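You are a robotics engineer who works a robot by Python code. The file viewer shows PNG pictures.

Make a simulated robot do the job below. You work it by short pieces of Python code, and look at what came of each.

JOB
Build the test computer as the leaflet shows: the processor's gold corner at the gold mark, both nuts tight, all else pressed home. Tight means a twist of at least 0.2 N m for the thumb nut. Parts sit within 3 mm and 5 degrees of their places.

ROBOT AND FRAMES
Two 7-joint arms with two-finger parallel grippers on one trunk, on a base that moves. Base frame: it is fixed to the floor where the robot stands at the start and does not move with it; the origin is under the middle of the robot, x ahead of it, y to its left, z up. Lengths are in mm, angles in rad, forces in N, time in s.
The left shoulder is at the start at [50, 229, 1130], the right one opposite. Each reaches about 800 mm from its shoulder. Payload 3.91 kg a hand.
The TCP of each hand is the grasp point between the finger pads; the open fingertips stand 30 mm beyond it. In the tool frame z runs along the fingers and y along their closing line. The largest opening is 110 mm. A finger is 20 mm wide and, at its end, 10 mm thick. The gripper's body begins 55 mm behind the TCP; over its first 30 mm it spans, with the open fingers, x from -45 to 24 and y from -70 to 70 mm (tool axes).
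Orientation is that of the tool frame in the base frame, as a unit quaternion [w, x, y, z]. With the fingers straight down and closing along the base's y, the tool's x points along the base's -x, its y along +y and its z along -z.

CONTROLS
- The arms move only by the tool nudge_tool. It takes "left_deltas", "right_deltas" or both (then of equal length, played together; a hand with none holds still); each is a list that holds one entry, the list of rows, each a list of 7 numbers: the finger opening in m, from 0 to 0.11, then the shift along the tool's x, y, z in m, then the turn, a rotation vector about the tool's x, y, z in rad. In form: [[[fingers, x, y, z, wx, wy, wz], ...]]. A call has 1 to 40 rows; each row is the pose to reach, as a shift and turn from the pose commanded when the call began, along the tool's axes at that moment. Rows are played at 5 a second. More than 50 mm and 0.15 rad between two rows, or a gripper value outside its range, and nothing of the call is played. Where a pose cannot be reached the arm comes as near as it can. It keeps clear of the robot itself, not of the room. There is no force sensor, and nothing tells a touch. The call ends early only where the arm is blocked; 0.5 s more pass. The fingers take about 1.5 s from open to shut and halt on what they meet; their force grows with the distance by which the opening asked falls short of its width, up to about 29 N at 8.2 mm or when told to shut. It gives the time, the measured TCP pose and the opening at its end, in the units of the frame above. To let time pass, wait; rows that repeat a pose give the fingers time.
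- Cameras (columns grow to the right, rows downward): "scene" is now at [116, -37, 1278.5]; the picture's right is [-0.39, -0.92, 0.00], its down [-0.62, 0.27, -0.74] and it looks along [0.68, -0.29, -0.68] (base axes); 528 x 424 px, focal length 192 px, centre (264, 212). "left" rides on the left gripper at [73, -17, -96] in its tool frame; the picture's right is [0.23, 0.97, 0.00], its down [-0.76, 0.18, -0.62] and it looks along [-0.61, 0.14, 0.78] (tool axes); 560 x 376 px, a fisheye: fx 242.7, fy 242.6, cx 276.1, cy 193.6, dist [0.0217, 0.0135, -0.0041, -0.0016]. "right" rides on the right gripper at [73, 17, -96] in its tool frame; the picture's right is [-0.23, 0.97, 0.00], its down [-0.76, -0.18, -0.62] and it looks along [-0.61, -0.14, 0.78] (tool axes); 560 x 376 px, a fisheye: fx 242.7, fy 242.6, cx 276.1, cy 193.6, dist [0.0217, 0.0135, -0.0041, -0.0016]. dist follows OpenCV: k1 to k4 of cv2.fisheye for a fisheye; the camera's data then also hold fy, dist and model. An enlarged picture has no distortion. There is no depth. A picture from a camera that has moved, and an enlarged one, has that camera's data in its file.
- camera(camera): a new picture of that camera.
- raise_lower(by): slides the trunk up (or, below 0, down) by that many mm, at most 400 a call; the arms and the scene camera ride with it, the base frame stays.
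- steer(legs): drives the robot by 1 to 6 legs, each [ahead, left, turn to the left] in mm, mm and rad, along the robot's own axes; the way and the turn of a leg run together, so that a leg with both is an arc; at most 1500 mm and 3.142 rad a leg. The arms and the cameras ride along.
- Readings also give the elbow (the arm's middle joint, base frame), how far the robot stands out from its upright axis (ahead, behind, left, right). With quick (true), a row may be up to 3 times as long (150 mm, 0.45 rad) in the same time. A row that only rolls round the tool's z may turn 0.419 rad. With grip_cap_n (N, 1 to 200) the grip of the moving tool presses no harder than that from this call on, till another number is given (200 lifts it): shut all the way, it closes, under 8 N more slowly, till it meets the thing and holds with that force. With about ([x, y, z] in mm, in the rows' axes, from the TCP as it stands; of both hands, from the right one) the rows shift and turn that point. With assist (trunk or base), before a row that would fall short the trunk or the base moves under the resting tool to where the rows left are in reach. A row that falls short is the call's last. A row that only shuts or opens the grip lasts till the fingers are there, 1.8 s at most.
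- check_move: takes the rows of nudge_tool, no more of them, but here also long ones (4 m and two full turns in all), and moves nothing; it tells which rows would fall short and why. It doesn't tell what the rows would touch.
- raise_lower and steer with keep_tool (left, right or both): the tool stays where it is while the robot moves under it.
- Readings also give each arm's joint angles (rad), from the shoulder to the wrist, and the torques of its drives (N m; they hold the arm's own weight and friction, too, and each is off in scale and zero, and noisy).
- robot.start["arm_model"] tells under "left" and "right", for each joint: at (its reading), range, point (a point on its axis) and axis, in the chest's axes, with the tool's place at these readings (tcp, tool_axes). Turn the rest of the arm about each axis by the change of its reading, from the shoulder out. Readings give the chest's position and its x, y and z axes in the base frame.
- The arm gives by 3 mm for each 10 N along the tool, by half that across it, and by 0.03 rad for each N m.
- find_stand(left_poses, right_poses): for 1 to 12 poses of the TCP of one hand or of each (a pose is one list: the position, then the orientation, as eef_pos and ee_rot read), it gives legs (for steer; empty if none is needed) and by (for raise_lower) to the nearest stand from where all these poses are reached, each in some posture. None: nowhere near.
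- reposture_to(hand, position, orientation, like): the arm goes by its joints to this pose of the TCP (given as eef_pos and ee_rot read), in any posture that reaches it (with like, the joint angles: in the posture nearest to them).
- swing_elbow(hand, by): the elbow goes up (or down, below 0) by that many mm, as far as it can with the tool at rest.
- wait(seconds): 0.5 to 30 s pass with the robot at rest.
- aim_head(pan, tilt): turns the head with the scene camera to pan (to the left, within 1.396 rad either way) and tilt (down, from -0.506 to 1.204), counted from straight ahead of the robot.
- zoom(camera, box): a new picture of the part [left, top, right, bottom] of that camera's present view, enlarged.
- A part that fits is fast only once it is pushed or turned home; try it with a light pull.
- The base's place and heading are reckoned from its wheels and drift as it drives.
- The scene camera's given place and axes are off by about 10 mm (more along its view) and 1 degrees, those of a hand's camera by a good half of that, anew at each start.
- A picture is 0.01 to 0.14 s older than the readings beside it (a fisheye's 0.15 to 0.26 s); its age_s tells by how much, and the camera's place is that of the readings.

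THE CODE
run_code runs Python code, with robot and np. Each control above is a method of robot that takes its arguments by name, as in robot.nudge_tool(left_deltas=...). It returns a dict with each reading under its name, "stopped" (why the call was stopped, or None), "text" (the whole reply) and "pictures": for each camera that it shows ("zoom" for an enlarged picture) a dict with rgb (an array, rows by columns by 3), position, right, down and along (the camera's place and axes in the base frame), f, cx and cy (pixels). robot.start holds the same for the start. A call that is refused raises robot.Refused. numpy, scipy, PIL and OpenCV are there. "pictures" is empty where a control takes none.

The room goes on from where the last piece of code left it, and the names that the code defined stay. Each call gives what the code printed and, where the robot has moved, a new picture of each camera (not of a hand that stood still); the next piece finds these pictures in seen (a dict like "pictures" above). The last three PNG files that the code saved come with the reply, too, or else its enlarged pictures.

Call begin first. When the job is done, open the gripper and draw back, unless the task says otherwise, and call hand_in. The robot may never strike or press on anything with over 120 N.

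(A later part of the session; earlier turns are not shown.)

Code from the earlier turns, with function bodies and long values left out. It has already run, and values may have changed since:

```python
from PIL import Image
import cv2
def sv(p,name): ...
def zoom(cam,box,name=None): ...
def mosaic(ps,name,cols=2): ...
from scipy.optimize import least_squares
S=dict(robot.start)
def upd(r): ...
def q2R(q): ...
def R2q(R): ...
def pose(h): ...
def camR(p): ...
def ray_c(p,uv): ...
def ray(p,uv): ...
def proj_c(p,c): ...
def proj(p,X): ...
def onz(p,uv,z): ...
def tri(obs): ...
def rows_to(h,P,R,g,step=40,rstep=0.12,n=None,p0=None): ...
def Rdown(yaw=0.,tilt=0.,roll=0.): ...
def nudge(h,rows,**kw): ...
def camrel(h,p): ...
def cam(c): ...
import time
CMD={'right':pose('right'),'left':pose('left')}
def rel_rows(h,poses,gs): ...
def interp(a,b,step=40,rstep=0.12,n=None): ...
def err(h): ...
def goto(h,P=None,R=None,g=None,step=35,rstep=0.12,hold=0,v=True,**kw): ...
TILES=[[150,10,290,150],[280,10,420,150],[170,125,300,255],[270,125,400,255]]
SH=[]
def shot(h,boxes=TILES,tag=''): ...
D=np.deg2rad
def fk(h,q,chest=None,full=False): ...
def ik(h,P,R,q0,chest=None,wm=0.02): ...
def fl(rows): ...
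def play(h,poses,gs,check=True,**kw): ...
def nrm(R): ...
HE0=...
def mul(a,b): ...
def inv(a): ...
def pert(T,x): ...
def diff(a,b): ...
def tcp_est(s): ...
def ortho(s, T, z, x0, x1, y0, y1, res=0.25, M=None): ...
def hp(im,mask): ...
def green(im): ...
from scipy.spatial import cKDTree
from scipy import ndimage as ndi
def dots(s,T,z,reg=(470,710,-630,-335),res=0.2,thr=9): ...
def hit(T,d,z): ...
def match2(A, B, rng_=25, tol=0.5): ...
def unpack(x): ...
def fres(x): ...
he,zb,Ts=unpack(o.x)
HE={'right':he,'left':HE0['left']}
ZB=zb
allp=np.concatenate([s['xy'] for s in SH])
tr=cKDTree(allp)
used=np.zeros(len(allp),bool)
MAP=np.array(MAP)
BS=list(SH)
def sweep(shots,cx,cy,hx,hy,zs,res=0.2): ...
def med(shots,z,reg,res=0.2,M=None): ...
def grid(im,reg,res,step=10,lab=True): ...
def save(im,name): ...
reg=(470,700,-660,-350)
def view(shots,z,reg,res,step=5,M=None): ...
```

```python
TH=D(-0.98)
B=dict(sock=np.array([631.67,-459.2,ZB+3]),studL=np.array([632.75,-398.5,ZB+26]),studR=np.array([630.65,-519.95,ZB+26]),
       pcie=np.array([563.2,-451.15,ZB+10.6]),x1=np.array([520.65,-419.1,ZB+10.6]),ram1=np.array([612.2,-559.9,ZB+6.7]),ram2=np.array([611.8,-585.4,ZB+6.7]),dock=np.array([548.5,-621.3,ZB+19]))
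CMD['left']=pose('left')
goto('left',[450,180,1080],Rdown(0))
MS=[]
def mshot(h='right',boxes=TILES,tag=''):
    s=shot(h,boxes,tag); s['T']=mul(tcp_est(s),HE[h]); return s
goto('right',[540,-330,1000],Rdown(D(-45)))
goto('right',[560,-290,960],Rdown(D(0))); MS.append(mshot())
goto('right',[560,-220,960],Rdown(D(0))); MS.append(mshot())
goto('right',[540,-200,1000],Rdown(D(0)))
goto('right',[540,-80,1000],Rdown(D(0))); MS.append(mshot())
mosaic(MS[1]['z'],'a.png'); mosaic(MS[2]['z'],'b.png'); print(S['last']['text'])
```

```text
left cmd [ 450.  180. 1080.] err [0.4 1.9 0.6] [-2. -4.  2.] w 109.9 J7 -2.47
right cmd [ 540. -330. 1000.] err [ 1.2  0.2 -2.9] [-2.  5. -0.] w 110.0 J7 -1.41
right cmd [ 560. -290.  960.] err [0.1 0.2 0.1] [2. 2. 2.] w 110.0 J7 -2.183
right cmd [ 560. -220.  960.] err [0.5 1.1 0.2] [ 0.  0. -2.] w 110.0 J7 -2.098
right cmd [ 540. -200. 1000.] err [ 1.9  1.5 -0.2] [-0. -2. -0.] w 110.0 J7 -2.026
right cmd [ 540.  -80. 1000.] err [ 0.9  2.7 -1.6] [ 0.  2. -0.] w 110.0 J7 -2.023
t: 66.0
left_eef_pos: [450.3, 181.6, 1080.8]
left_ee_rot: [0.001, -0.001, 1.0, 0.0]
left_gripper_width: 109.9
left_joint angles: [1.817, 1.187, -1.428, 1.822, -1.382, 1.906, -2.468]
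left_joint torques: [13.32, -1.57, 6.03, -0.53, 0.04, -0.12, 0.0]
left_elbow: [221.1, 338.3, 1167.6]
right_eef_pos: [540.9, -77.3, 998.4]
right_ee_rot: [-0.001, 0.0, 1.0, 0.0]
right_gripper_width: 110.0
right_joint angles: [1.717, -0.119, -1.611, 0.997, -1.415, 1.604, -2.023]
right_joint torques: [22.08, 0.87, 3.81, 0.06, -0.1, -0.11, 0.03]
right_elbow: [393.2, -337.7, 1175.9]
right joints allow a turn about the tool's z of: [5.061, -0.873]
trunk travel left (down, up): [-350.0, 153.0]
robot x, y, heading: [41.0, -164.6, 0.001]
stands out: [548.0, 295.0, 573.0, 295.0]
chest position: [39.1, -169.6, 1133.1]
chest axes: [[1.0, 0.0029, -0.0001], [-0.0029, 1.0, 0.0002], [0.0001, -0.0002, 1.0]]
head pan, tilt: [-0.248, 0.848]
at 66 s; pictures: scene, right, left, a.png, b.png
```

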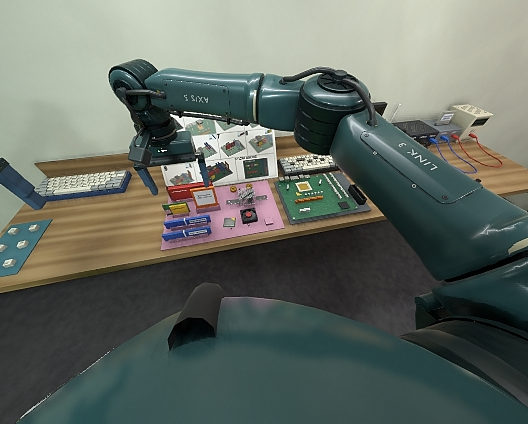

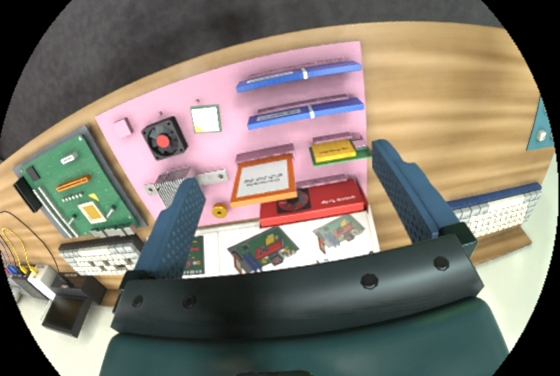

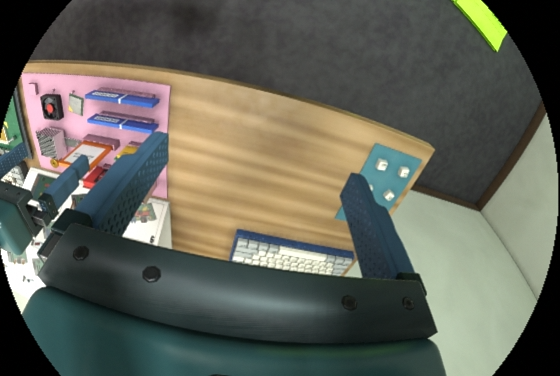

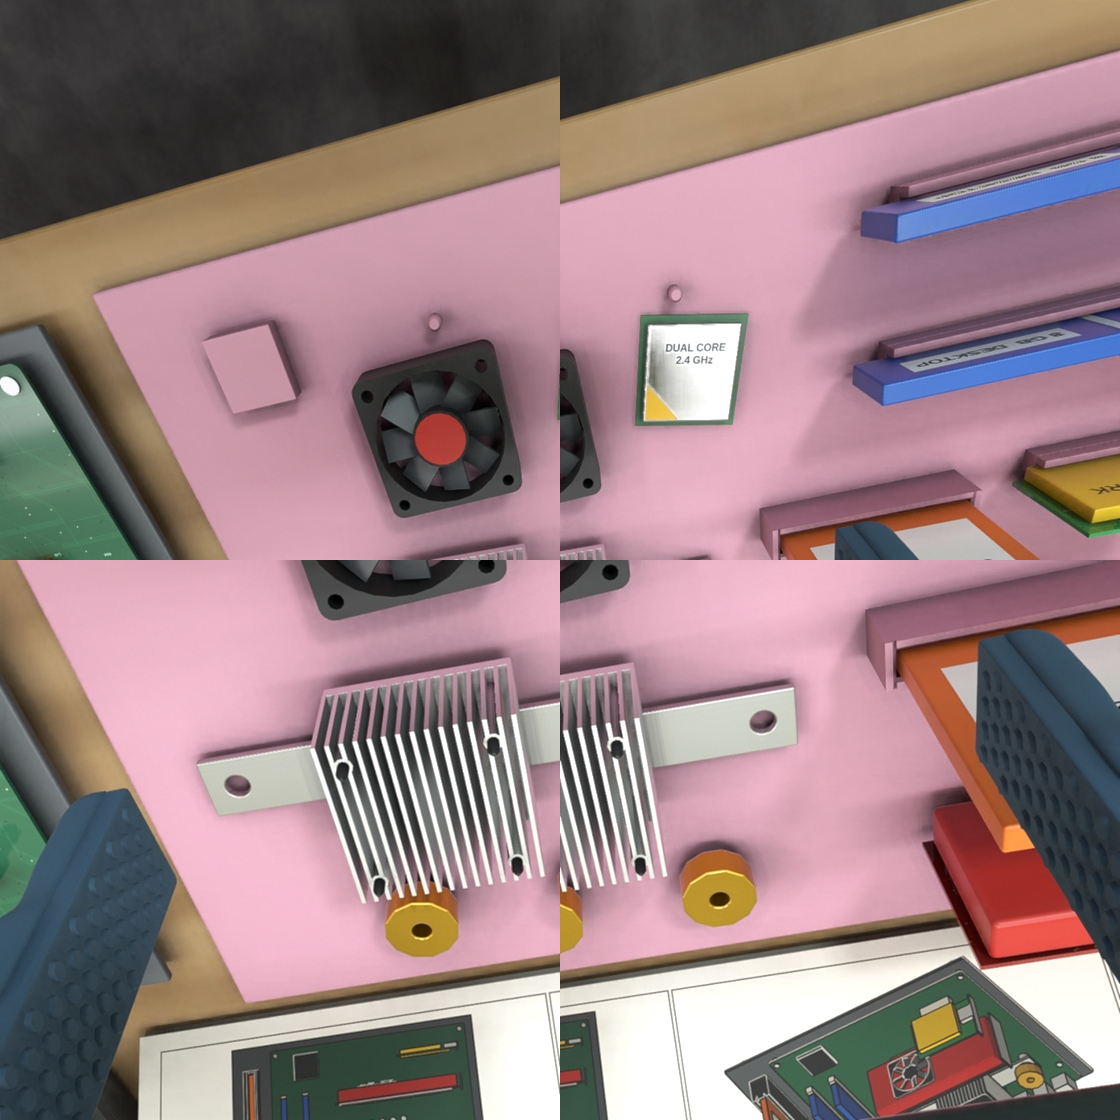

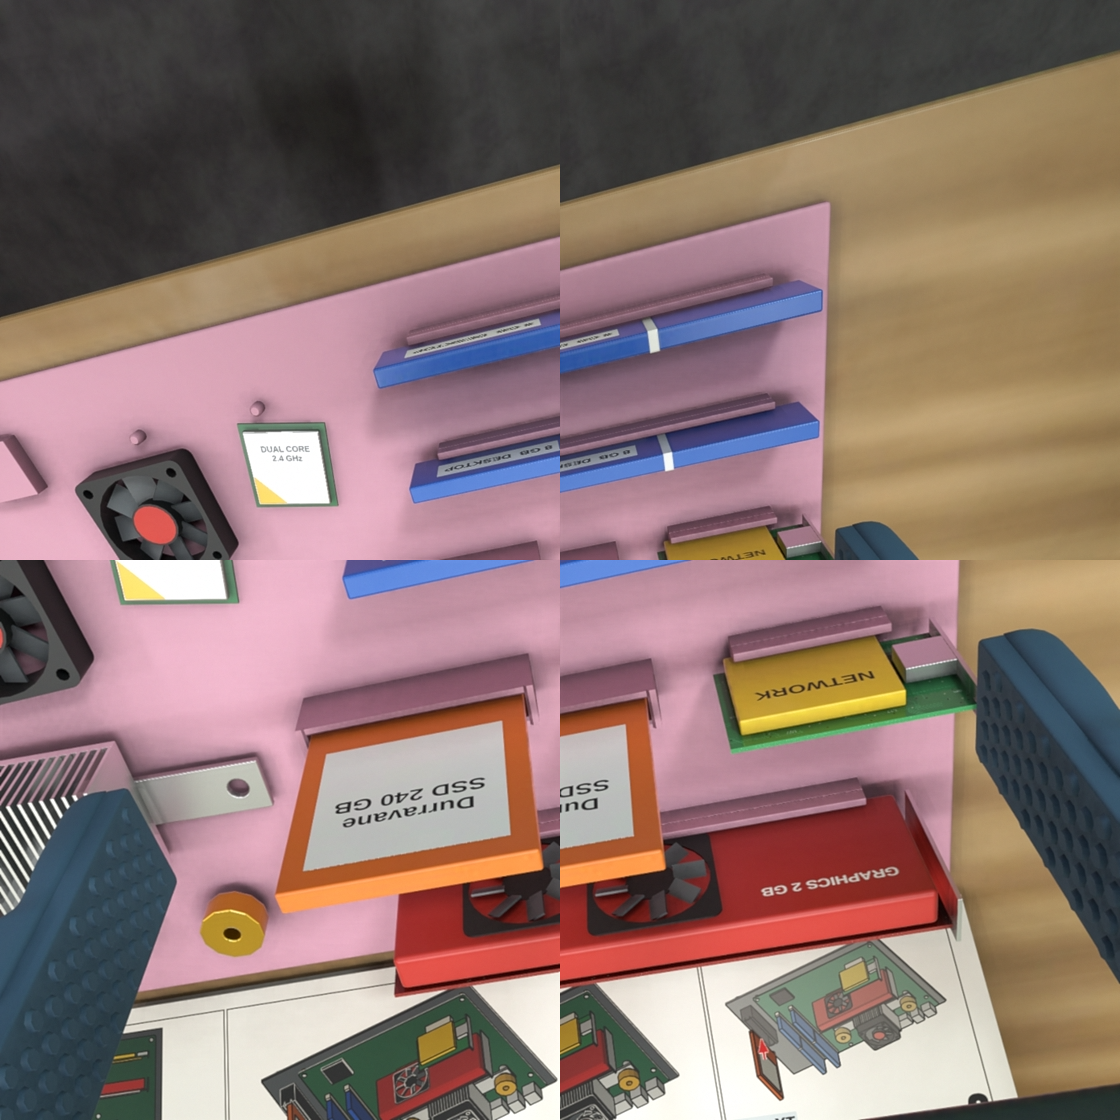

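```python
goto('right',[560,-140,1000],Rdown(D(-90))); MS.append(mshot())
goto('right',[570,-270,970],Rdown(D(-90))); MS.append(mshot())
goto('right',[570,-270,970],Rdown(D(-180))); MS.append(mshot())
goto('right',[570,-200,1000],Rdown(D(-180)))
goto('right',[570,-110,1000],Rdown(D(-180))); MS.append(mshot())
goto('right',[570,-110,1000],Rdown(D(-270))); MS.append(mshot())
goto('right',[570,-230,980],Rdown(D(-270))); MS.append(mshot())
mosaic(MS[5]['z'],'a.png'); mosaic(MS[6]['z'],'b.png'); mosaic(MS[7]['z'],'c.png')
```

```text
right cmd [ 560. -140. 1000.] err [ 0.5  1.7 -0.3] [-3. -3. -3.] w 110.0 J7 -0.513
right cmd [ 570. -270.  970.] err [-0.5  2.8 -0.4] [ 0. -3. -0.] w 110.0 J7 -0.618
right cmd [ 570. -270.  970.] err [ 1.   0.4 -0.2] [2. 2. 2.] w 110.0 J7 0.93
right cmd [ 570. -200. 1000.] err [-0.1 -0.2  0.4] [2. 2. 2.] w 110.0 J7 0.981
right cmd [ 570. -110. 1000.] err [ 0.5 -0.8  0.8] [-0.  4.  4.] w 110.0 J7 0.988
right cmd [ 570. -110. 1000.] err [-0.3 -0.3  0.4] [ 3. -0. -3.] w 110.0 J7 2.536
right cmd [ 570. -230.  980.] err [-0.7  0.4 -0.6] [ 3. -3. -0.] w 110.0 J7 2.513
at 84 s; pictures: scene, right, a.png, b.png, c.png
```

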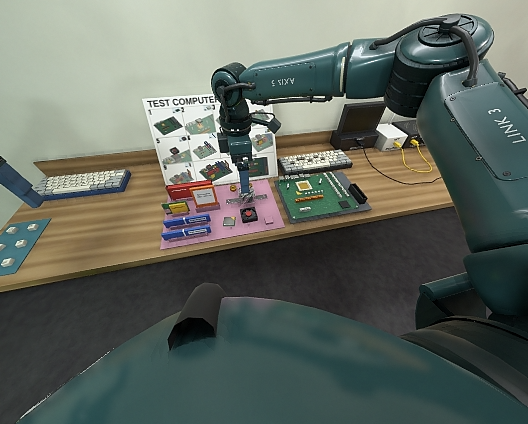

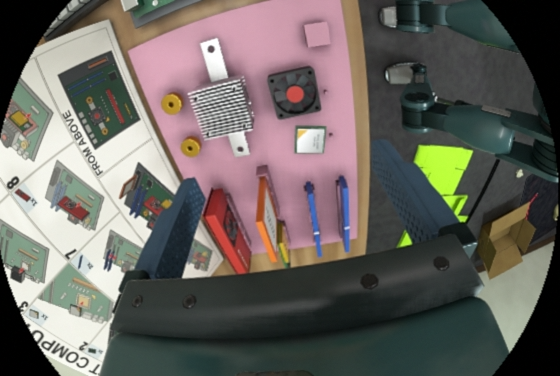

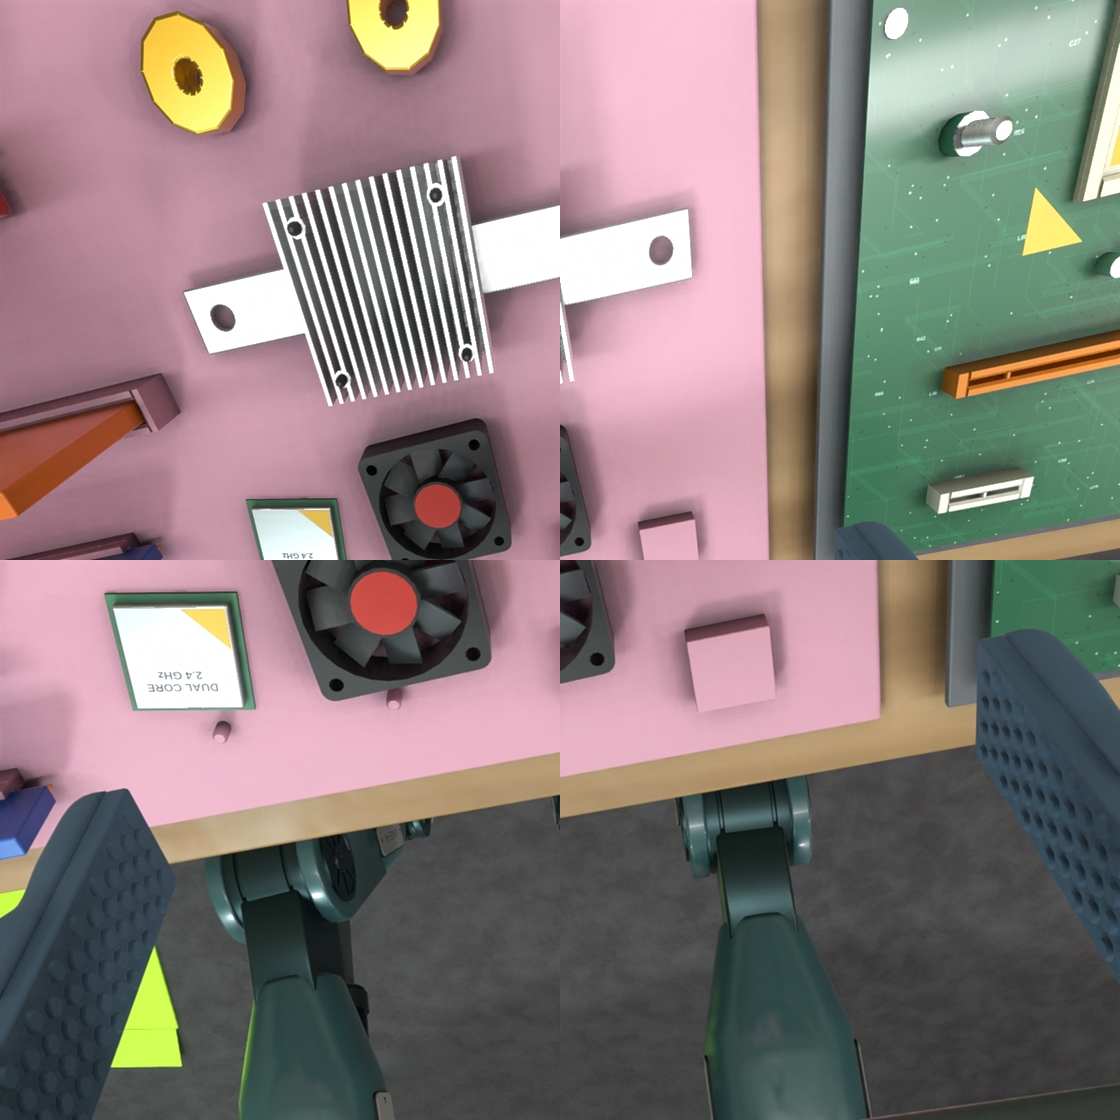

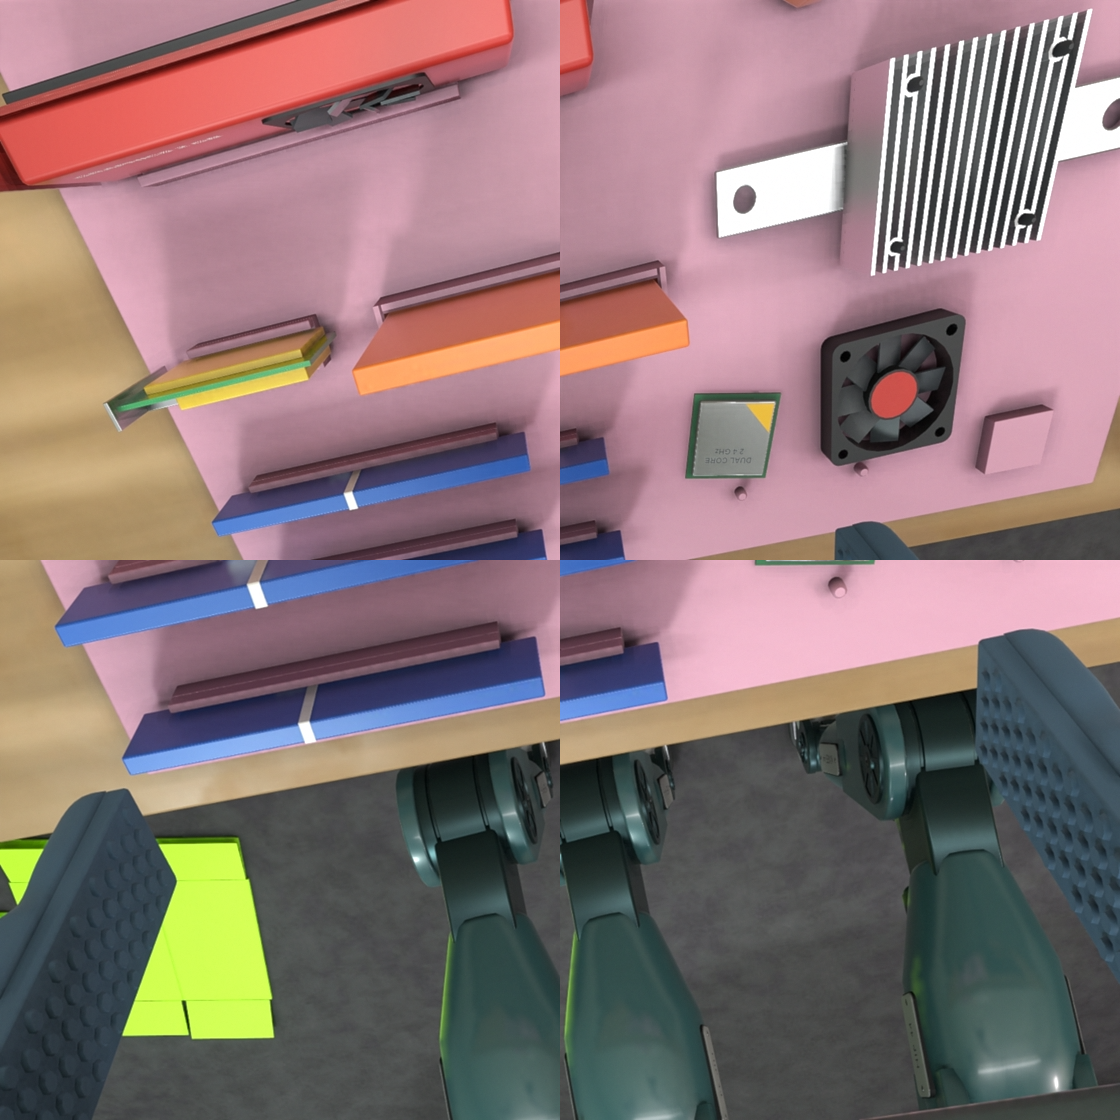

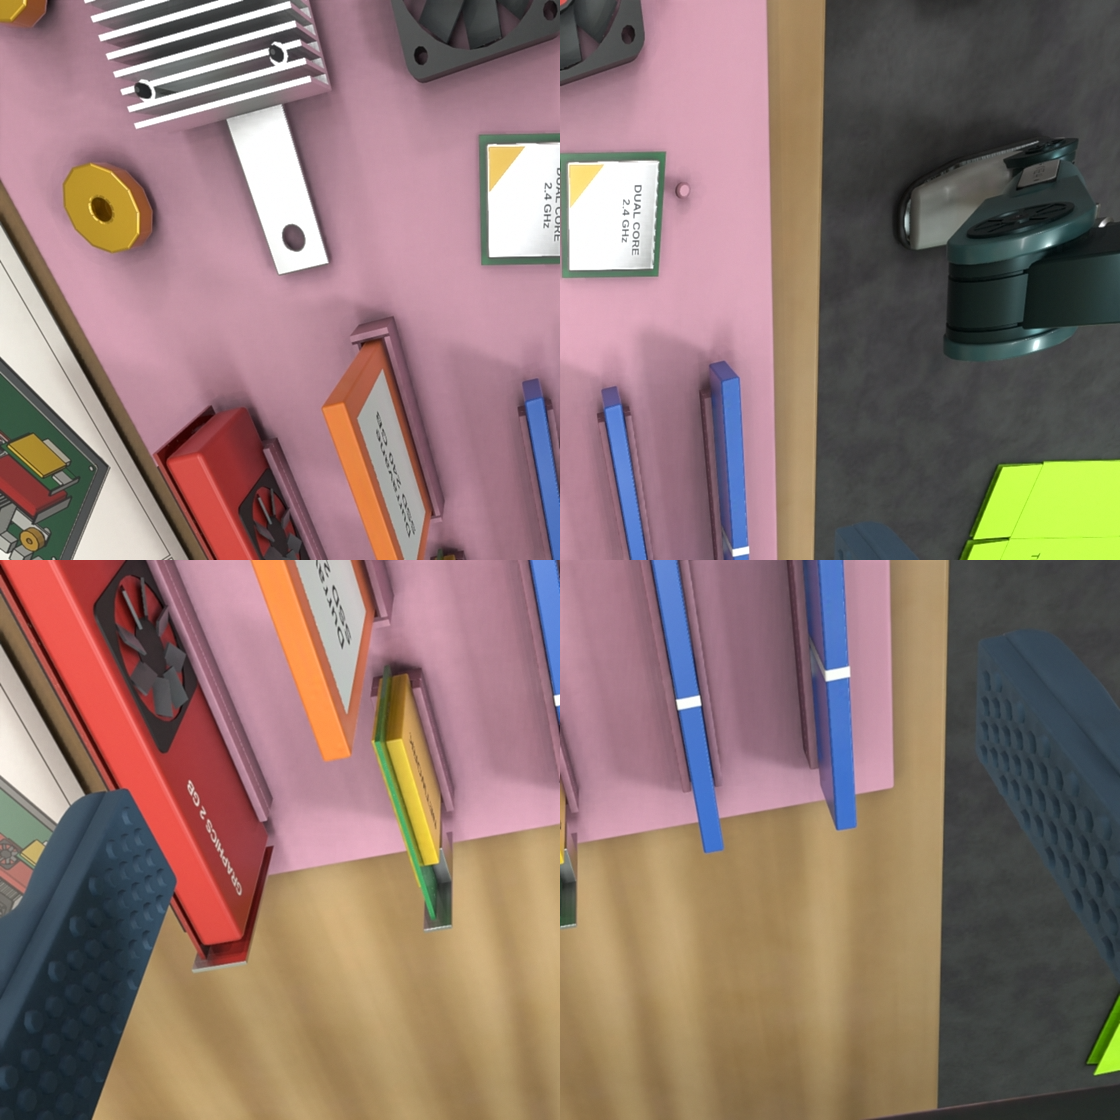

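```python
MT=cKDTree(MAP)
def loc(s,v=True,rng_=6,T0=None):
    T0=s['T'] if T0 is None else T0
    d=dots(s,T0,ZB); 
    if len(d)<12: 
        if v: print('loc: too few dots',len(d))
        return False
    xy=hit(T0,d,ZB); best=(0,None); c=xy.mean(0)
    for sc in (0.98,0.99,1,1.01,1.02):
      for an in (-.01,0,.01):
        A2=(xy-c)@(sc*np.array([[np.cos(an),np.sin(an)],[-np.sin(an),np.cos(an)]]))+c
        dd=(MAP[None]-A2[:,None]).reshape(-1,2); dd=dd[(np.abs(dd)<rng_).all(1)]
        Hh,e0,e1=np.histogram2d(dd[:,0],dd[:,1],bins=int(rng_*5),range=[[-rng_,rng_]]*2); Hh=ndi.gaussian_filter(Hh,1.0)
        k=np.unravel_index(Hh.argmax(),Hh.shape)
        if Hh.max()>best[0]: best=(Hh.max(),A2+np.array([e0[k[0]]+.2,e1[k[1]]+.2]))
    A2=best[1]; x=np.zeros(6)
    for t in (0.9,0.7,0.5,0.3,0.2):
        dd,j=MT.query(A2); k=dd<t
        if k.sum()<8:
            if v: print('loc failed',len(d))
            return False
        f=lambda x: np.r_[((hit(pert(T0,x),d[k],ZB)-MAP[j[k]])/0.04).ravel(),x/np.array([2,2,2,5,5,5])]
        o=least_squares(f,x,loss='soft_l1'); x=o.x; A2=hit(pert(T0,x),d,ZB)
    s['T']=pert(T0,x); s['loc']=True; s['tcp']=mul(s['T'],inv(HE[s['h']]))
    if v: print('loc',k.sum(),'/',len(d),'rms %.3f'%(np.sqrt(np.mean(o.fun[:-6]**2))*.04),'tcp',s['tcp'][0].round(2),'vs cmd',diff(s['tcp'],s['cmd']).round(2))
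    return True
for s in MS: loc(s)
reg=(465,720,-355,25); save(grid(med(MS,815,reg,0.3),reg,0.3,20),'a.png')
```

```text
loc 85 / 87 rms 0.020 tcp [ 560.95 -293.47  960.14] vs cmd [ 0.95 -3.47  0.14  1.99 -0.4   0.8 ]
loc failed 16
loc: too few dots 0
loc failed 91
loc 175 / 187 rms 0.042 tcp [ 569.83 -272.19  968.72] vs cmd [-0.17 -2.19 -1.28 -1.18 -1.07 -1.58]
loc 103 / 105 rms 0.020 tcp [ 570.55 -273.17  969.2 ] vs cmd [ 0.55 -3.17 -0.8  -0.2   0.9   2.18]
loc: too few dots 0
loc: too few dots 0
loc: too few dots 0
at 84 s; pictures: a.png
```

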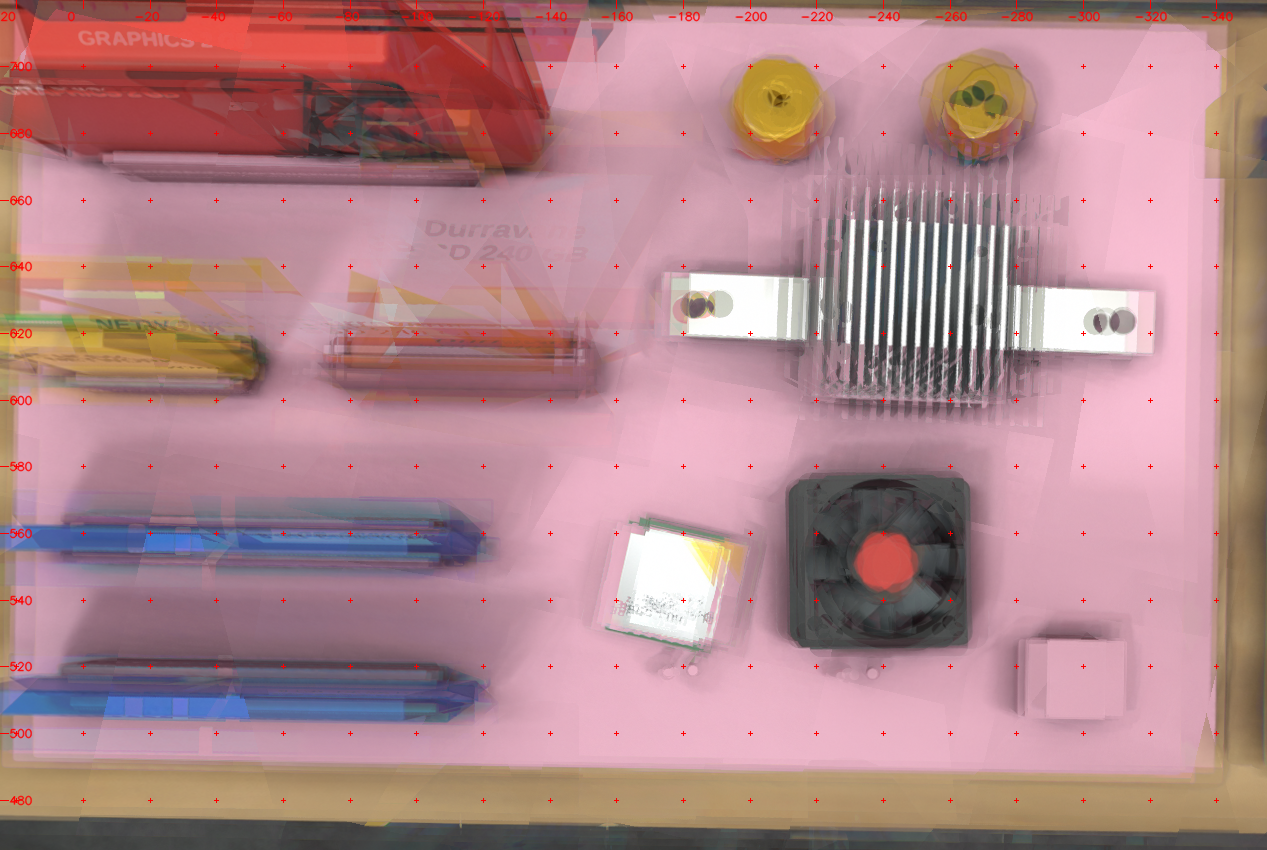

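```python
for s in MS:
    if s.get('loc'): print(diff(s['tcp'],tcp_est(s)).round(2))
off=np.mean([diff(s['tcp'],tcp_est(s)) for s in MS if s.get('loc')],0); print(off)
for s in MS:
    if not s.get('loc'): s['T']=mul(pert(tcp_est(s),off),HE['right'])
def sweep(shots,cx,cy,hx,hy,zs,res=0.2,bl=1):
    out=[]
    for z in zs:
        ims=[]
        for s in shots:
            im,m=ortho(s,s['T'],z,cx-hx,cx+hx,cy-hy,cy+hy,res)
            if m.all():
                g=cv2.GaussianBlur(im.astype(np.float32),(0,0),bl); g=np.stack([cv2.Sobel(g,-1,1,0),cv2.Sobel(g,-1,0,1)]); g=g/(np.sqrt((g**2).mean())+1e-6); ims.append(g)
        k=len(ims); out.append(((np.sum(ims,0)**2).mean()-k)/(k*(k-1)) if k>1 else 0)
    out=np.array(out); return zs[out.argmax()],out
ML=[MS[i] for i in (0,4,5)]
for nm,cx,cy,hx,hy in (('hub',551,-242,11,11),('cpu',543,-178,10,10),('cpu gold',553,-190,8,8),('pad',515,-298,16,16),('holeR',623,-309,7,7),('holeL',628,-187,7,7),('nut1',687,-268,8,8),('nut2',686,-208,8,8),('hs',645,-268,6,6),('matcorner',488,-340,6,6),('fanhole',571,-261,5,5)):
    z,o_=sweep(ML,cx,cy,hx,hy,np.arange(808,865,.5),bl=2); z2,o2=sweep(MS,cx,cy,hx,hy,np.arange(808,865,.5),bl=3); print(nm,z,round(o_.max(),2),z2,round(o2.max(),2))
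```

```text
[ 0.62 -3.83  0.94  0.87 -0.07  0.29]
[ 0.44 -5.13  0.72  0.01  0.1  -1.39]
[-0.27 -3.59  0.22 -1.07 -0.65 -0.63]
[ 0.263 -4.183  0.627 -0.066 -0.206 -0.577]
hub 822.5 0.82 820.5 0.48
cpu 813.0 0.97 812.5 0.29
cpu gold 812.5 0.91 810.5 0.4
pad 816.5 0.78 816.0 0.46
holeR 813.5 0.91 812.0 0.6
holeL 814.0 0.23 811.5 0.23
nut1 825.0 0.9 822.0 0.2
nut2 824.5 0.69 821.5 0.39
hs 845.5 0.88 828.5 0.38
matcorner 808.0 0.94 808.0 0.55
fanhole 823.0 0.92 822.5 0.43
at 84 s; pictures: none, as the robot has not moved
```

```python
PATCH=[('hub',551,-242,11,11,822.5),('cpu',535,-176,8,12,813),('cpu gold',553,-190,9,9,812.8),('pad',515,-298,15,15,816.5),('holeR',623,-309,8,8,813.5),('holeL',628,-187,8,8,813.7),
       ('nut1',687,-268,9,9,825),('nut2',686,-208,9,9,824.7),('fh1',571,-261,5,5,822.8),('fh2',531,-261,5,5,822.8),('fh3',531,-221,5,5,822.8),('fh4',571,-221,5,5,822.8)]
def gim(im): 
    g=cv2.GaussianBlur(im.astype(np.float32),(0,0),1.2); return np.concatenate([cv2.Sobel(g,-1,1,0),cv2.Sobel(g,-1,0,1)],2)
def findpatch(s,tpl,pt,sr=8,res=0.2):
    nm,cx,cy,hx,hy,z=pt
    im,m=ortho(s,s['T'],z,cx-hx-sr,cx+hx+sr,cy-hy-sr,cy+hy+sr,res)
    if m.mean()<0.9: return None
    a=gim(im); b=gim(tpl)
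    num=sum(cv2.matchTemplate(a[...,i].copy(),b[...,i].copy(),cv2.TM_CCORR) for i in range(6))
    den=np.sqrt(cv2.matchTemplate((a**2).sum(2),np.ones(b.shape[:2],np.float32),cv2.TM_CCORR)*(b**2).sum())+1e-6
    c=num/den; r,cc=np.unravel_index(c.argmax(),c.shape)
    if min(r,cc)==0 or r==c.shape[0]-1 or cc==c.shape[1]-1: return None
    dr=(c[r-1,cc]-c[r+1,cc])/(2*(c[r-1,cc]-2*c[r,cc]+c[r+1,cc])); dc=(c[r,cc-1]-c[r,cc+1])/(2*(c[r,cc-1]-2*c[r,cc]+c[r,cc+1]))
    X=np.array([cx+sr-(r+dr)*res,cy+sr-(cc+dc)*res,z]); d=(X-s['T'][0])@s['T'][1]
    return c.max(),d/np.linalg.norm(d),X-np.array([cx,cy,z])
TPL={p[0]:med(ML,p[5],(p[1]-p[3],p[1]+p[3],p[2]-p[4],p[2]+p[4]),0.2) for p in PATCH}
def locp(s,patches=None,v=True,thr=0.6,sr=8):
    obs=[]
    for p in (patches or PATCH):
        f=findpatch(s,TPL[p[0]],p,sr)
        if f and f[0]>thr: obs.append((np.array([p[1],p[2],p[5]]),f[1],p[0]))
    if len(obs)<3: print('locp: few',[o[2] for o in obs]); return False
    X=np.array([o[0] for o in obs]); d=np.array([o[1] for o in obs]); T0=s['T']
    def f(x):
        T=pert(T0,x); w=d@T[1].T; return np.r_[(np.cross(X-T[0],w)/0.1).ravel(),x/np.array([3,3,2,2,2,3])]
    o=least_squares(f,np.zeros(6),loss='soft_l1'); s['T']=pert(T0,o.x); s['tcp']=mul(s['T'],inv(HE[s['h']])); s['locp']=True
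    if v: print('locp',len(obs),'res',(np.linalg.norm(o.fun[:-6].reshape(-1,3),axis=1)*.1).round(2),'tcp',s['tcp'][0].round(1),'vs cmd',diff(s['tcp'],s['cmd']).round(1),'vs est',diff(s['tcp'],tcp_est(s)).round(1))
    return True
for i,s in enumerate(MS):
    if not s.get('loc'): print(i,end=' '); locp(s)
```

```text
1 locp 12 res [0.08 0.07 0.06 0.15 0.12 0.15 0.07 0.04 0.07 4.74 2.59 0.05] tcp [ 559.9 -224.5  960.3] vs cmd [-0.1 -4.5  0.3  2.3 -0.5 -0.2] vs est [ 0.3 -5.6  1.5  1.3 -0.6 -1.4]
2 locp 5 res [0.12 0.04 0.26 0.08 0.07] tcp [541.5 -87.  998.5] vs cmd [ 1.5 -7.  -1.5  2.2 -0.7  0.3] vs est [ 0.7 -9.3  0.8  0.1 -0.7  0.9]
3 locp 8 res [0.05 0.04 0.23 0.05 0.1  0.05 0.07 0.13] tcp [ 560.7 -146.7  998.8] vs cmd [ 0.7 -6.7 -1.2  0.9 -2.1 -2.8] vs est [ 0.3 -8.1  0.4  3.   0.4 -2.7]
6 locp 7 res [0.05 0.26 0.05 0.04 0.11 0.07 0.07] tcp [ 570.5 -118.4  998.6] vs cmd [ 0.5 -8.4 -1.4  1.5  2.   2.8] vs est [ 0.3 -7.9 -1.2  0.3  0.1 -0.6]
7 locp 4 res [0.01 0.02 0.07 0.02] tcp [ 570.9 -117.3  998.5] vs cmd [ 0.9 -7.3 -1.5  0.4 -2.8 -2.5] vs est [ 0.7 -7.2 -2.5 -0.4 -0.3 -1.3]
8 locp 12 res [0.04 0.03 0.15 0.09 0.1  0.09 0.16 0.05 0.06 0.07 0.04 0.14] tcp [ 570.  -235.3  979.5] vs cmd [-0.  -5.3 -0.5  1.8 -0.9 -1.7] vs est [ 0.5 -5.4 -1.1  1.1  1.3  0.1]
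at 84 s; pictures: none, as the robot has not moved
```

```python
from scipy.sparse import lil_matrix
def dot_obs(s):
    d=dots(s,s['T'],ZB); xy=hit(s['T'],d,ZB); dd,j=MT.query(xy); k=dd<0.15
    return d[k],j[k]
ALL=BS+MS
for s in ALL:
    s['dob']=dot_obs(s) if (s.get('loc') or any(s is b for b in BS)) else (np.zeros((0,3)),np.zeros(0,int))
    s['pob']=[]
for s in MS:
    for j,p in enumerate(PATCH):
        f=findpatch(s,TPL[p[0]],p,3)
        if f and f[0]>0.6 and np.linalg.norm(f[2])<0.5: s['pob'].append((j,f[1]))
def globalBA(ALL,v=True):
    n=len(ALL); TE=[tcp_est(s) for s in ALL]; m=len(MAP); k=len(PATCH)
    P0_=np.array([[p[1],p[2],p[5]] for p in PATCH],float)
    def un(x):
        he=pert(HE0['right'],x[:6]); Ts=[mul(pert(TE[i],x[7+6*i:13+6*i]),he) for i in range(n)]
        return he,x[6],Ts,x[7+6*n:7+6*n+3*k].reshape(k,3)
    def mp(Ts,zb):
        XY=[hit(Ts[i],s['dob'][0],zb) for i,s in enumerate(ALL)]; A=np.zeros((m,2)); c=np.zeros(m)
        for xy,s in zip(XY,ALL): np.add.at(A,s['dob'][1],xy); np.add.at(c,s['dob'][1],1)
        return XY,A/np.maximum(c,1)[:,None],c
    def f(x):
        he,zb,Ts,P=un(x); XY,A,c=mp(Ts,zb); r=[((xy-A[s['dob'][1]])/0.05).ravel() for xy,s in zip(XY,ALL)]
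        for T,s in zip(Ts,ALL):
            for j,d in s['pob']: r.append(np.cross(P[j]-T[0],T[1]@d)/0.12)
        r.append(x[:6]/np.array([8,8,8,15,15,15])); r.append((x[7:7+6*n].reshape(n,6)/np.array([.6,.6,.6,1.5,1.5,1.5])).ravel())
        return np.concatenate(r)
    x0=np.r_[diff(HE['right'],HE0['right']),ZB,np.concatenate([diff(mul(s['T'],inv(HE['right'])),t) for s,t in zip(ALL,TE)]),P0_.ravel()]
    o=least_squares(f,x0,max_nfev=15); he,zb,Ts,P=un(o.x); XY,A,c=mp(Ts,zb)
    C=np.linalg.inv(o.jac.T@o.jac)
    print('he',he[0],o.x[:6],'zb',zb,'sd',np.sqrt(np.diag(C))[:7]); print(o.x[7:7+6*n].reshape(n,6).round(1))
    return he,zb,Ts,P,A,c
t=time.time(); he2,zb2,Ts2,P2,A2,c2=globalBA(ALL); print(time.time()-t); print(P2)
k=c2>0; Ma,_=cv2.estimateAffinePartial2D(MAP[k],A2[k]); print(Ma,np.hypot(*Ma[0,:2]))
```

```text
he [ 79.757  14.008 -95.163] [ 6.757 -2.992  0.837 -3.401  4.971  4.031] zb 819.6760863532725 sd [0.141 0.141 0.801 0.322 0.323 0.841 0.797]
[[ 0.   0.5 -0.3 -0.8  0.3  1.3]
 [-0.   0.3 -1.1  0.1 -0.4 -1. ]
 [ 0.5  0.3  0.1  0.5 -0.8 -0.2]
 [ 0.   0.1 -0.8 -0.2 -0.1  0.1]
 [-0.3 -0.  -0.7  0.3 -0.1 -0.8]
 [ 0.5  0.3 -0.2  0.7  0.   0.3]
 [ 0.4 -0.2  0.4  0.4 -1.1 -2. ]
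 [-0.6 -0.1 -0.   0.1  0.6  0.2]
 [-0.2  0.1 -0.4 -0.2  1.1  1.8]
 [-0.1 -0.  -1.   0.2 -0.3  1. ]
 [ 0.   0.2 -0.2 -0.2  0.2  1.1]
 [ 0.3  0.  -0.2  0.8 -0.4  1. ]
 [-0.1  0.2  0.2  1.   0.7  0.1]
 [ 0.1 -0.5 -0.6  0.1 -0.3  0.2]
 [-0.1 -0.4  0.2  0.2  0.4 -0.3]
 [-0.2  0.3 -0.2 -0.1  0.5  0.6]
 [-0.3  0.6 -0.3  0.6  0.4  0.1]
 [ 0.2  0.2  1.1  0.7 -0.   0.5]
 [-0.3  0.1  1.7 -0.2 -0.7 -1.1]
 [-0.2 -0.6  1.4 -1.8 -0.7  0.8]
 [-0.1 -0.5  1.  -0.4 -0.  -1.7]
 [ 0.4 -0.8  1.1  0.2  0.1 -1.2]
 [-0.4  0.5  0.6 -1.  -0.7 -0.5]
 [ 0.1 -0.4 -0.1 -0.2 -0.2 -0. ]
 [ 0.4  0.  -1.1  0.7  0.1 -0.4]
 [ 0.  -0.2 -0.6  0.2  0.6  0.3]]
7.746430158615112
[[ 550.416 -237.054  819.598]
 [ 533.999 -169.655  809.725]
 [ 552.408 -183.851  809.222]
 [ 513.733 -294.215  813.752]
 [ 623.91  -305.345  810.756]
 [ 629.034 -180.89   810.649]
 [ 689.457 -263.606  821.86 ]
 [ 688.241 -202.292  821.696]
 [ 570.782 -256.421  820.106]
 [ 530.072 -256.455  820.097]
 [ 529.964 -215.617  819.943]
 [ 570.699 -215.634  820.021]]
[[  1.021  -0.    -12.138]
 [  0.      1.021   9.87 ]] 1.0208487344457795
at 84 s; pictures: none, as the robot has not moved
```

```python
k=c2>0; Ma=np.linalg.lstsq(np.c_[MAP[k],np.ones(k.sum())],A2[k],rcond=None)[0].T; sc=np.hypot(*Ma[0,:2]); print(Ma*1000)
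for nm in B: B[nm]=np.r_[Ma@np.r_[B[nm][:2],1],zb2+(B[nm][2]-ZB)*sc]
MAP=A2[k]; MT=cKDTree(MAP); ZB=zb2; HE['right']=he2
for s,T in zip(ALL,Ts2): s['T']=T; s['tcp']=mul(T,inv(he2))
TH=np.arctan2(*( (B['studR']-B['studL'])[:2]*np.array([1,-1]) )); print(np.rad2deg(TH),B)
PATCH=[(p[0],P[0],P[1],p[3],p[4],P[2]) for p,P in zip(PATCH,P2)]
TPL={p[0]:med(ML,p[5],(p[1]-p[3],p[1]+p[3],p[2]-p[4],p[2]+p[4]),0.2) for p in PATCH}
for nm,cx,cy,hx,hy,z0,z1 in (('cpu top',540,-170,10,10,803,815),('cpu gold',552,-184,8,8,803,815),('cpu pcb corner',556,-194,2.5,2.5,800,812),('cpu pcb corner',563,-158,2.5,2.5,800,812),('matcorner',487,-337,6,6,798,812),('matcorner',712,-333,6,6,798,812),
   ('hs',647,-263,5,5,835,850),('hs',606,-224,5,5,835,850),('ram1',511,-36,6,6,825,855),('ram2',557,-37,6,6,825,855),('ssd',614,-140,7,7,870,915),('net',612,-42,7,7,835,880),('gfx',680,-130,10,7,850,900),('peg',517,-177,3,3,803,815),('peg',517,-231,3,3,803,815)):
    z,o_=sweep(MS,cx,cy,hx,hy,np.arange(z0,z1,.25 if z1-z0<20 else .5),bl=1.5); print(nm,z,round(o_.max(),2),round(np.median(o_),2))
mosaic([view(MS,809.4,(515,571,-200,-144),0.1),view(MS,820,(522,578,-264,-208),0.1),view(MS,821.8,(660,716,-292,-236),0.1),view(MS,821.8,(660,716,-230,-174),0.1)],'a.png')
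mosaic([view(MS,810.7,(598,654,-320,-166),0.125),view(MS,843,(590,662,-320,-166),0.125)],'b.png',1)
```

```text
[[  1020.841     -0.226 -12133.91 ]
 [     0.223   1020.854   9873.294]]
-0.9778929037364779 {'sock': array([ 632.805, -458.762,  822.739]), 'studL': array([ 633.894, -396.796,  846.218]), 'studR': array([ 631.777, -520.779,  846.218]), 'pcie': array([ 562.906, -450.559,  830.497]), 'x1': array([ 519.462, -417.85 ,  830.497]), 'ram1': array([ 612.952, -561.566,  826.516]), 'ram2': array([ 612.549, -587.598,  826.516]), 'dock': array([ 547.938, -624.261,  839.072])}
cpu top 809.75 0.92 0.04
cpu gold 809.25 0.87 0.22
cpu pcb corner 809.0 0.85 0.09
cpu pcb corner 806.0 0.91 0.53
matcorner 804.5 0.93 0.27
matcorner 810.0 0.2 0.08
hs 843.0 0.66 -0.0
hs 843.0 0.76 0.0
ram1 841.0 0.64 0.16
ram2 840.5 0.63 0.08
ssd 904.0 0.32 0.06
net 854.5 0.43 0.02
gfx 868.5 0.62 0.07
peg 811.75 0.67 0.27
peg 811.75 0.67 0.17
at 84 s; pictures: a.png, b.png
```

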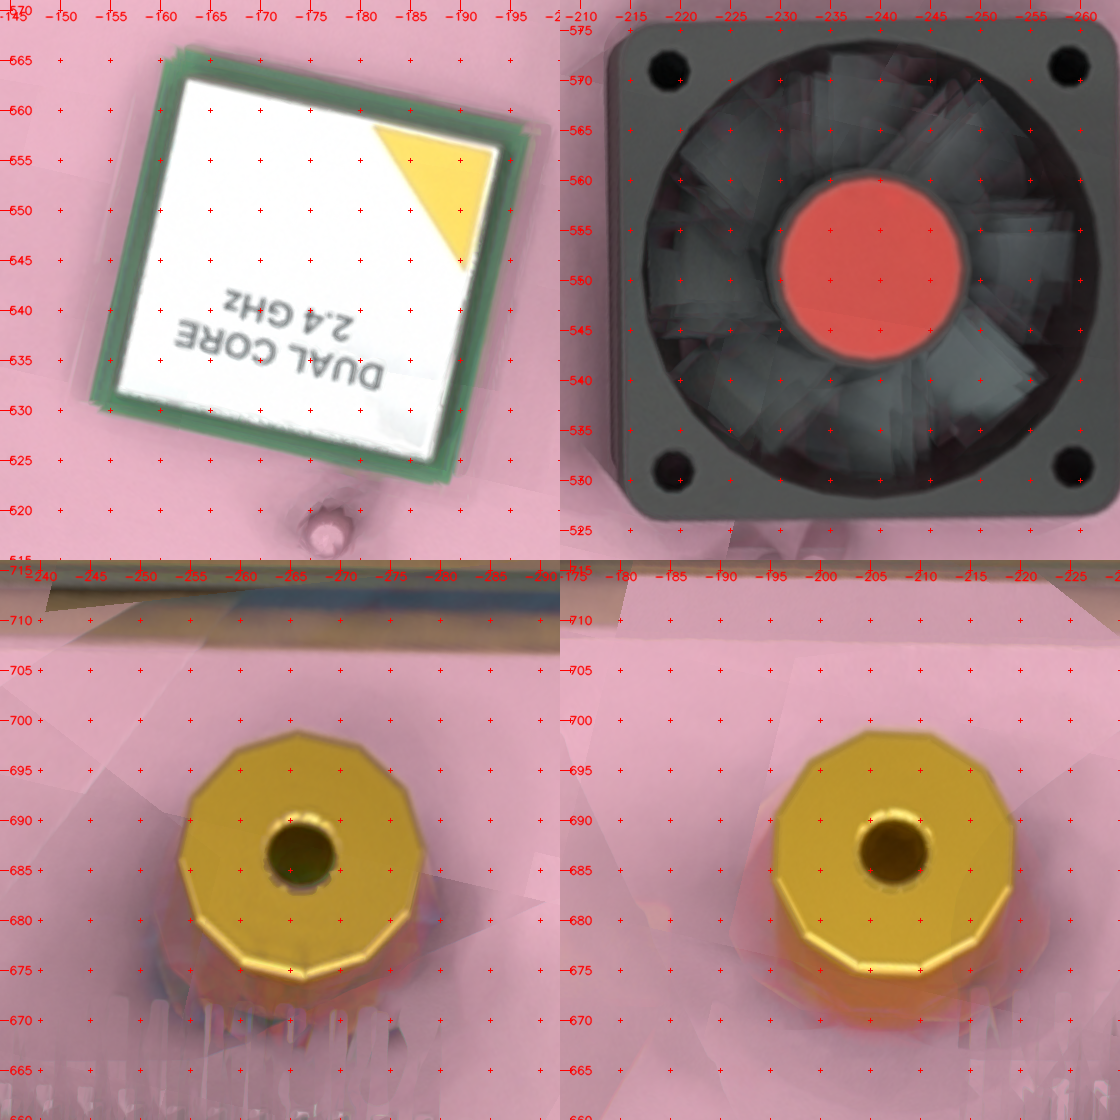

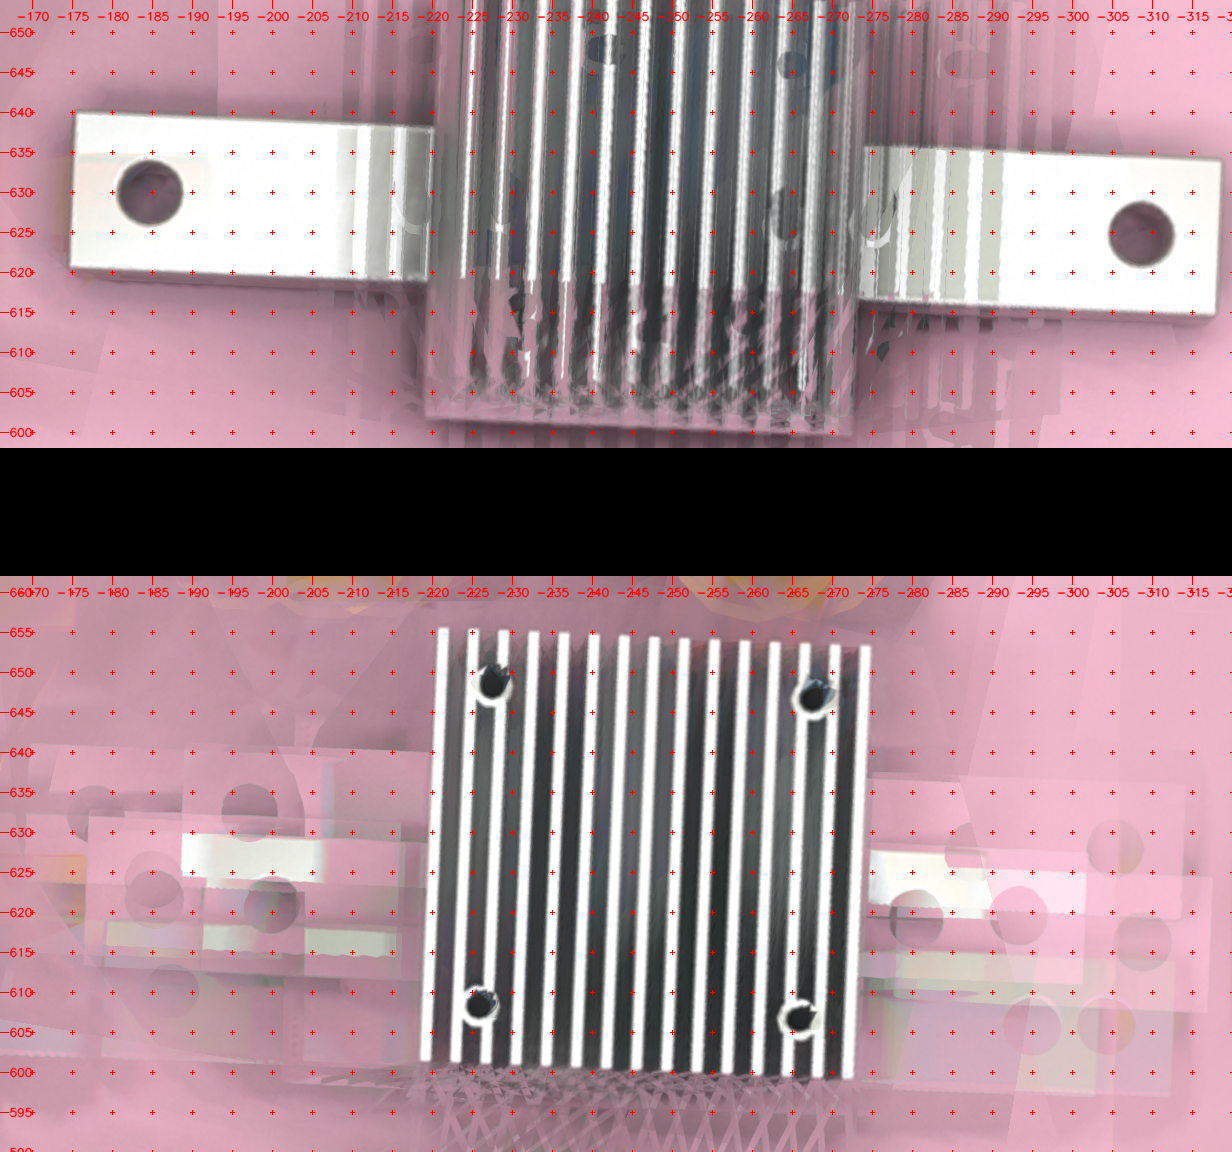

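```python
def leafM(x0,phi):
    u=np.array([np.sin(phi),0,np.cos(phi)]); y=np.array([0,1.,0]); return (np.array([x0,0,803.]),np.array([u,y,np.cross(u,y)]).T)
def score(shots,M,reg,res):
    ims=[]
    for s in shots:
        im,m=ortho(s,s['T'],0,*reg,res,M)
        if m.mean()>.97:
            g=cv2.GaussianBlur(im.astype(np.float32),(0,0),2); g=np.stack([cv2.Sobel(g,-1,1,0),cv2.Sobel(g,-1,0,1)]); ims.append(g/np.sqrt((g**2).mean()))
    k=len(ims); return (((np.sum(ims,0)**2).mean()-k)/(k*(k-1)) if k>1 else 0),k
r=upd(robot.wait(seconds=.5))
za=zoom('right',[0,20,130,150]); zb_=zoom('right',[20,120,150,250])
cur=mshot(boxes=[[20,20,160,160],[20,130,160,270]])
best=[]
for x0 in np.arange(706,724,2):
    for ph in np.arange(10,40,2):
        best.append((score([MS[0],MS[1],cur],leafM(x0,D(ph)),(8,58,-280,-220),0.6),x0,ph))
print(sorted(best)[::-1][:6])
mosaic([view(MS,840.8,(495,575,-135,25),0.15),view(MS,868.5,(650,700,-145,25),0.15)],'a.png',1)
mosaic([view([MS[i]],z,(590,640,-160,30),0.16) for i,z in ((6,904),(7,904),(6,854.5),(7,854.5))],'b.png',1)
```

```text
[((np.float32(0.8547225), 3), np.int64(722), np.int64(38)), ((np.float32(0.81817394), 3), np.int64(722), np.int64(36)), ((np.float32(0.78177565), 3), np.int64(720), np.int64(38)), ((np.float32(0.7712326), 3), np.int64(722), np.int64(34)), ((np.float32(0.72643703), 3), np.int64(720), np.int64(36)), ((np.float32(0.72212934), 3), np.int64(722), np.int64(32))]
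at 85 s; pictures: scene, a.png, b.png
```

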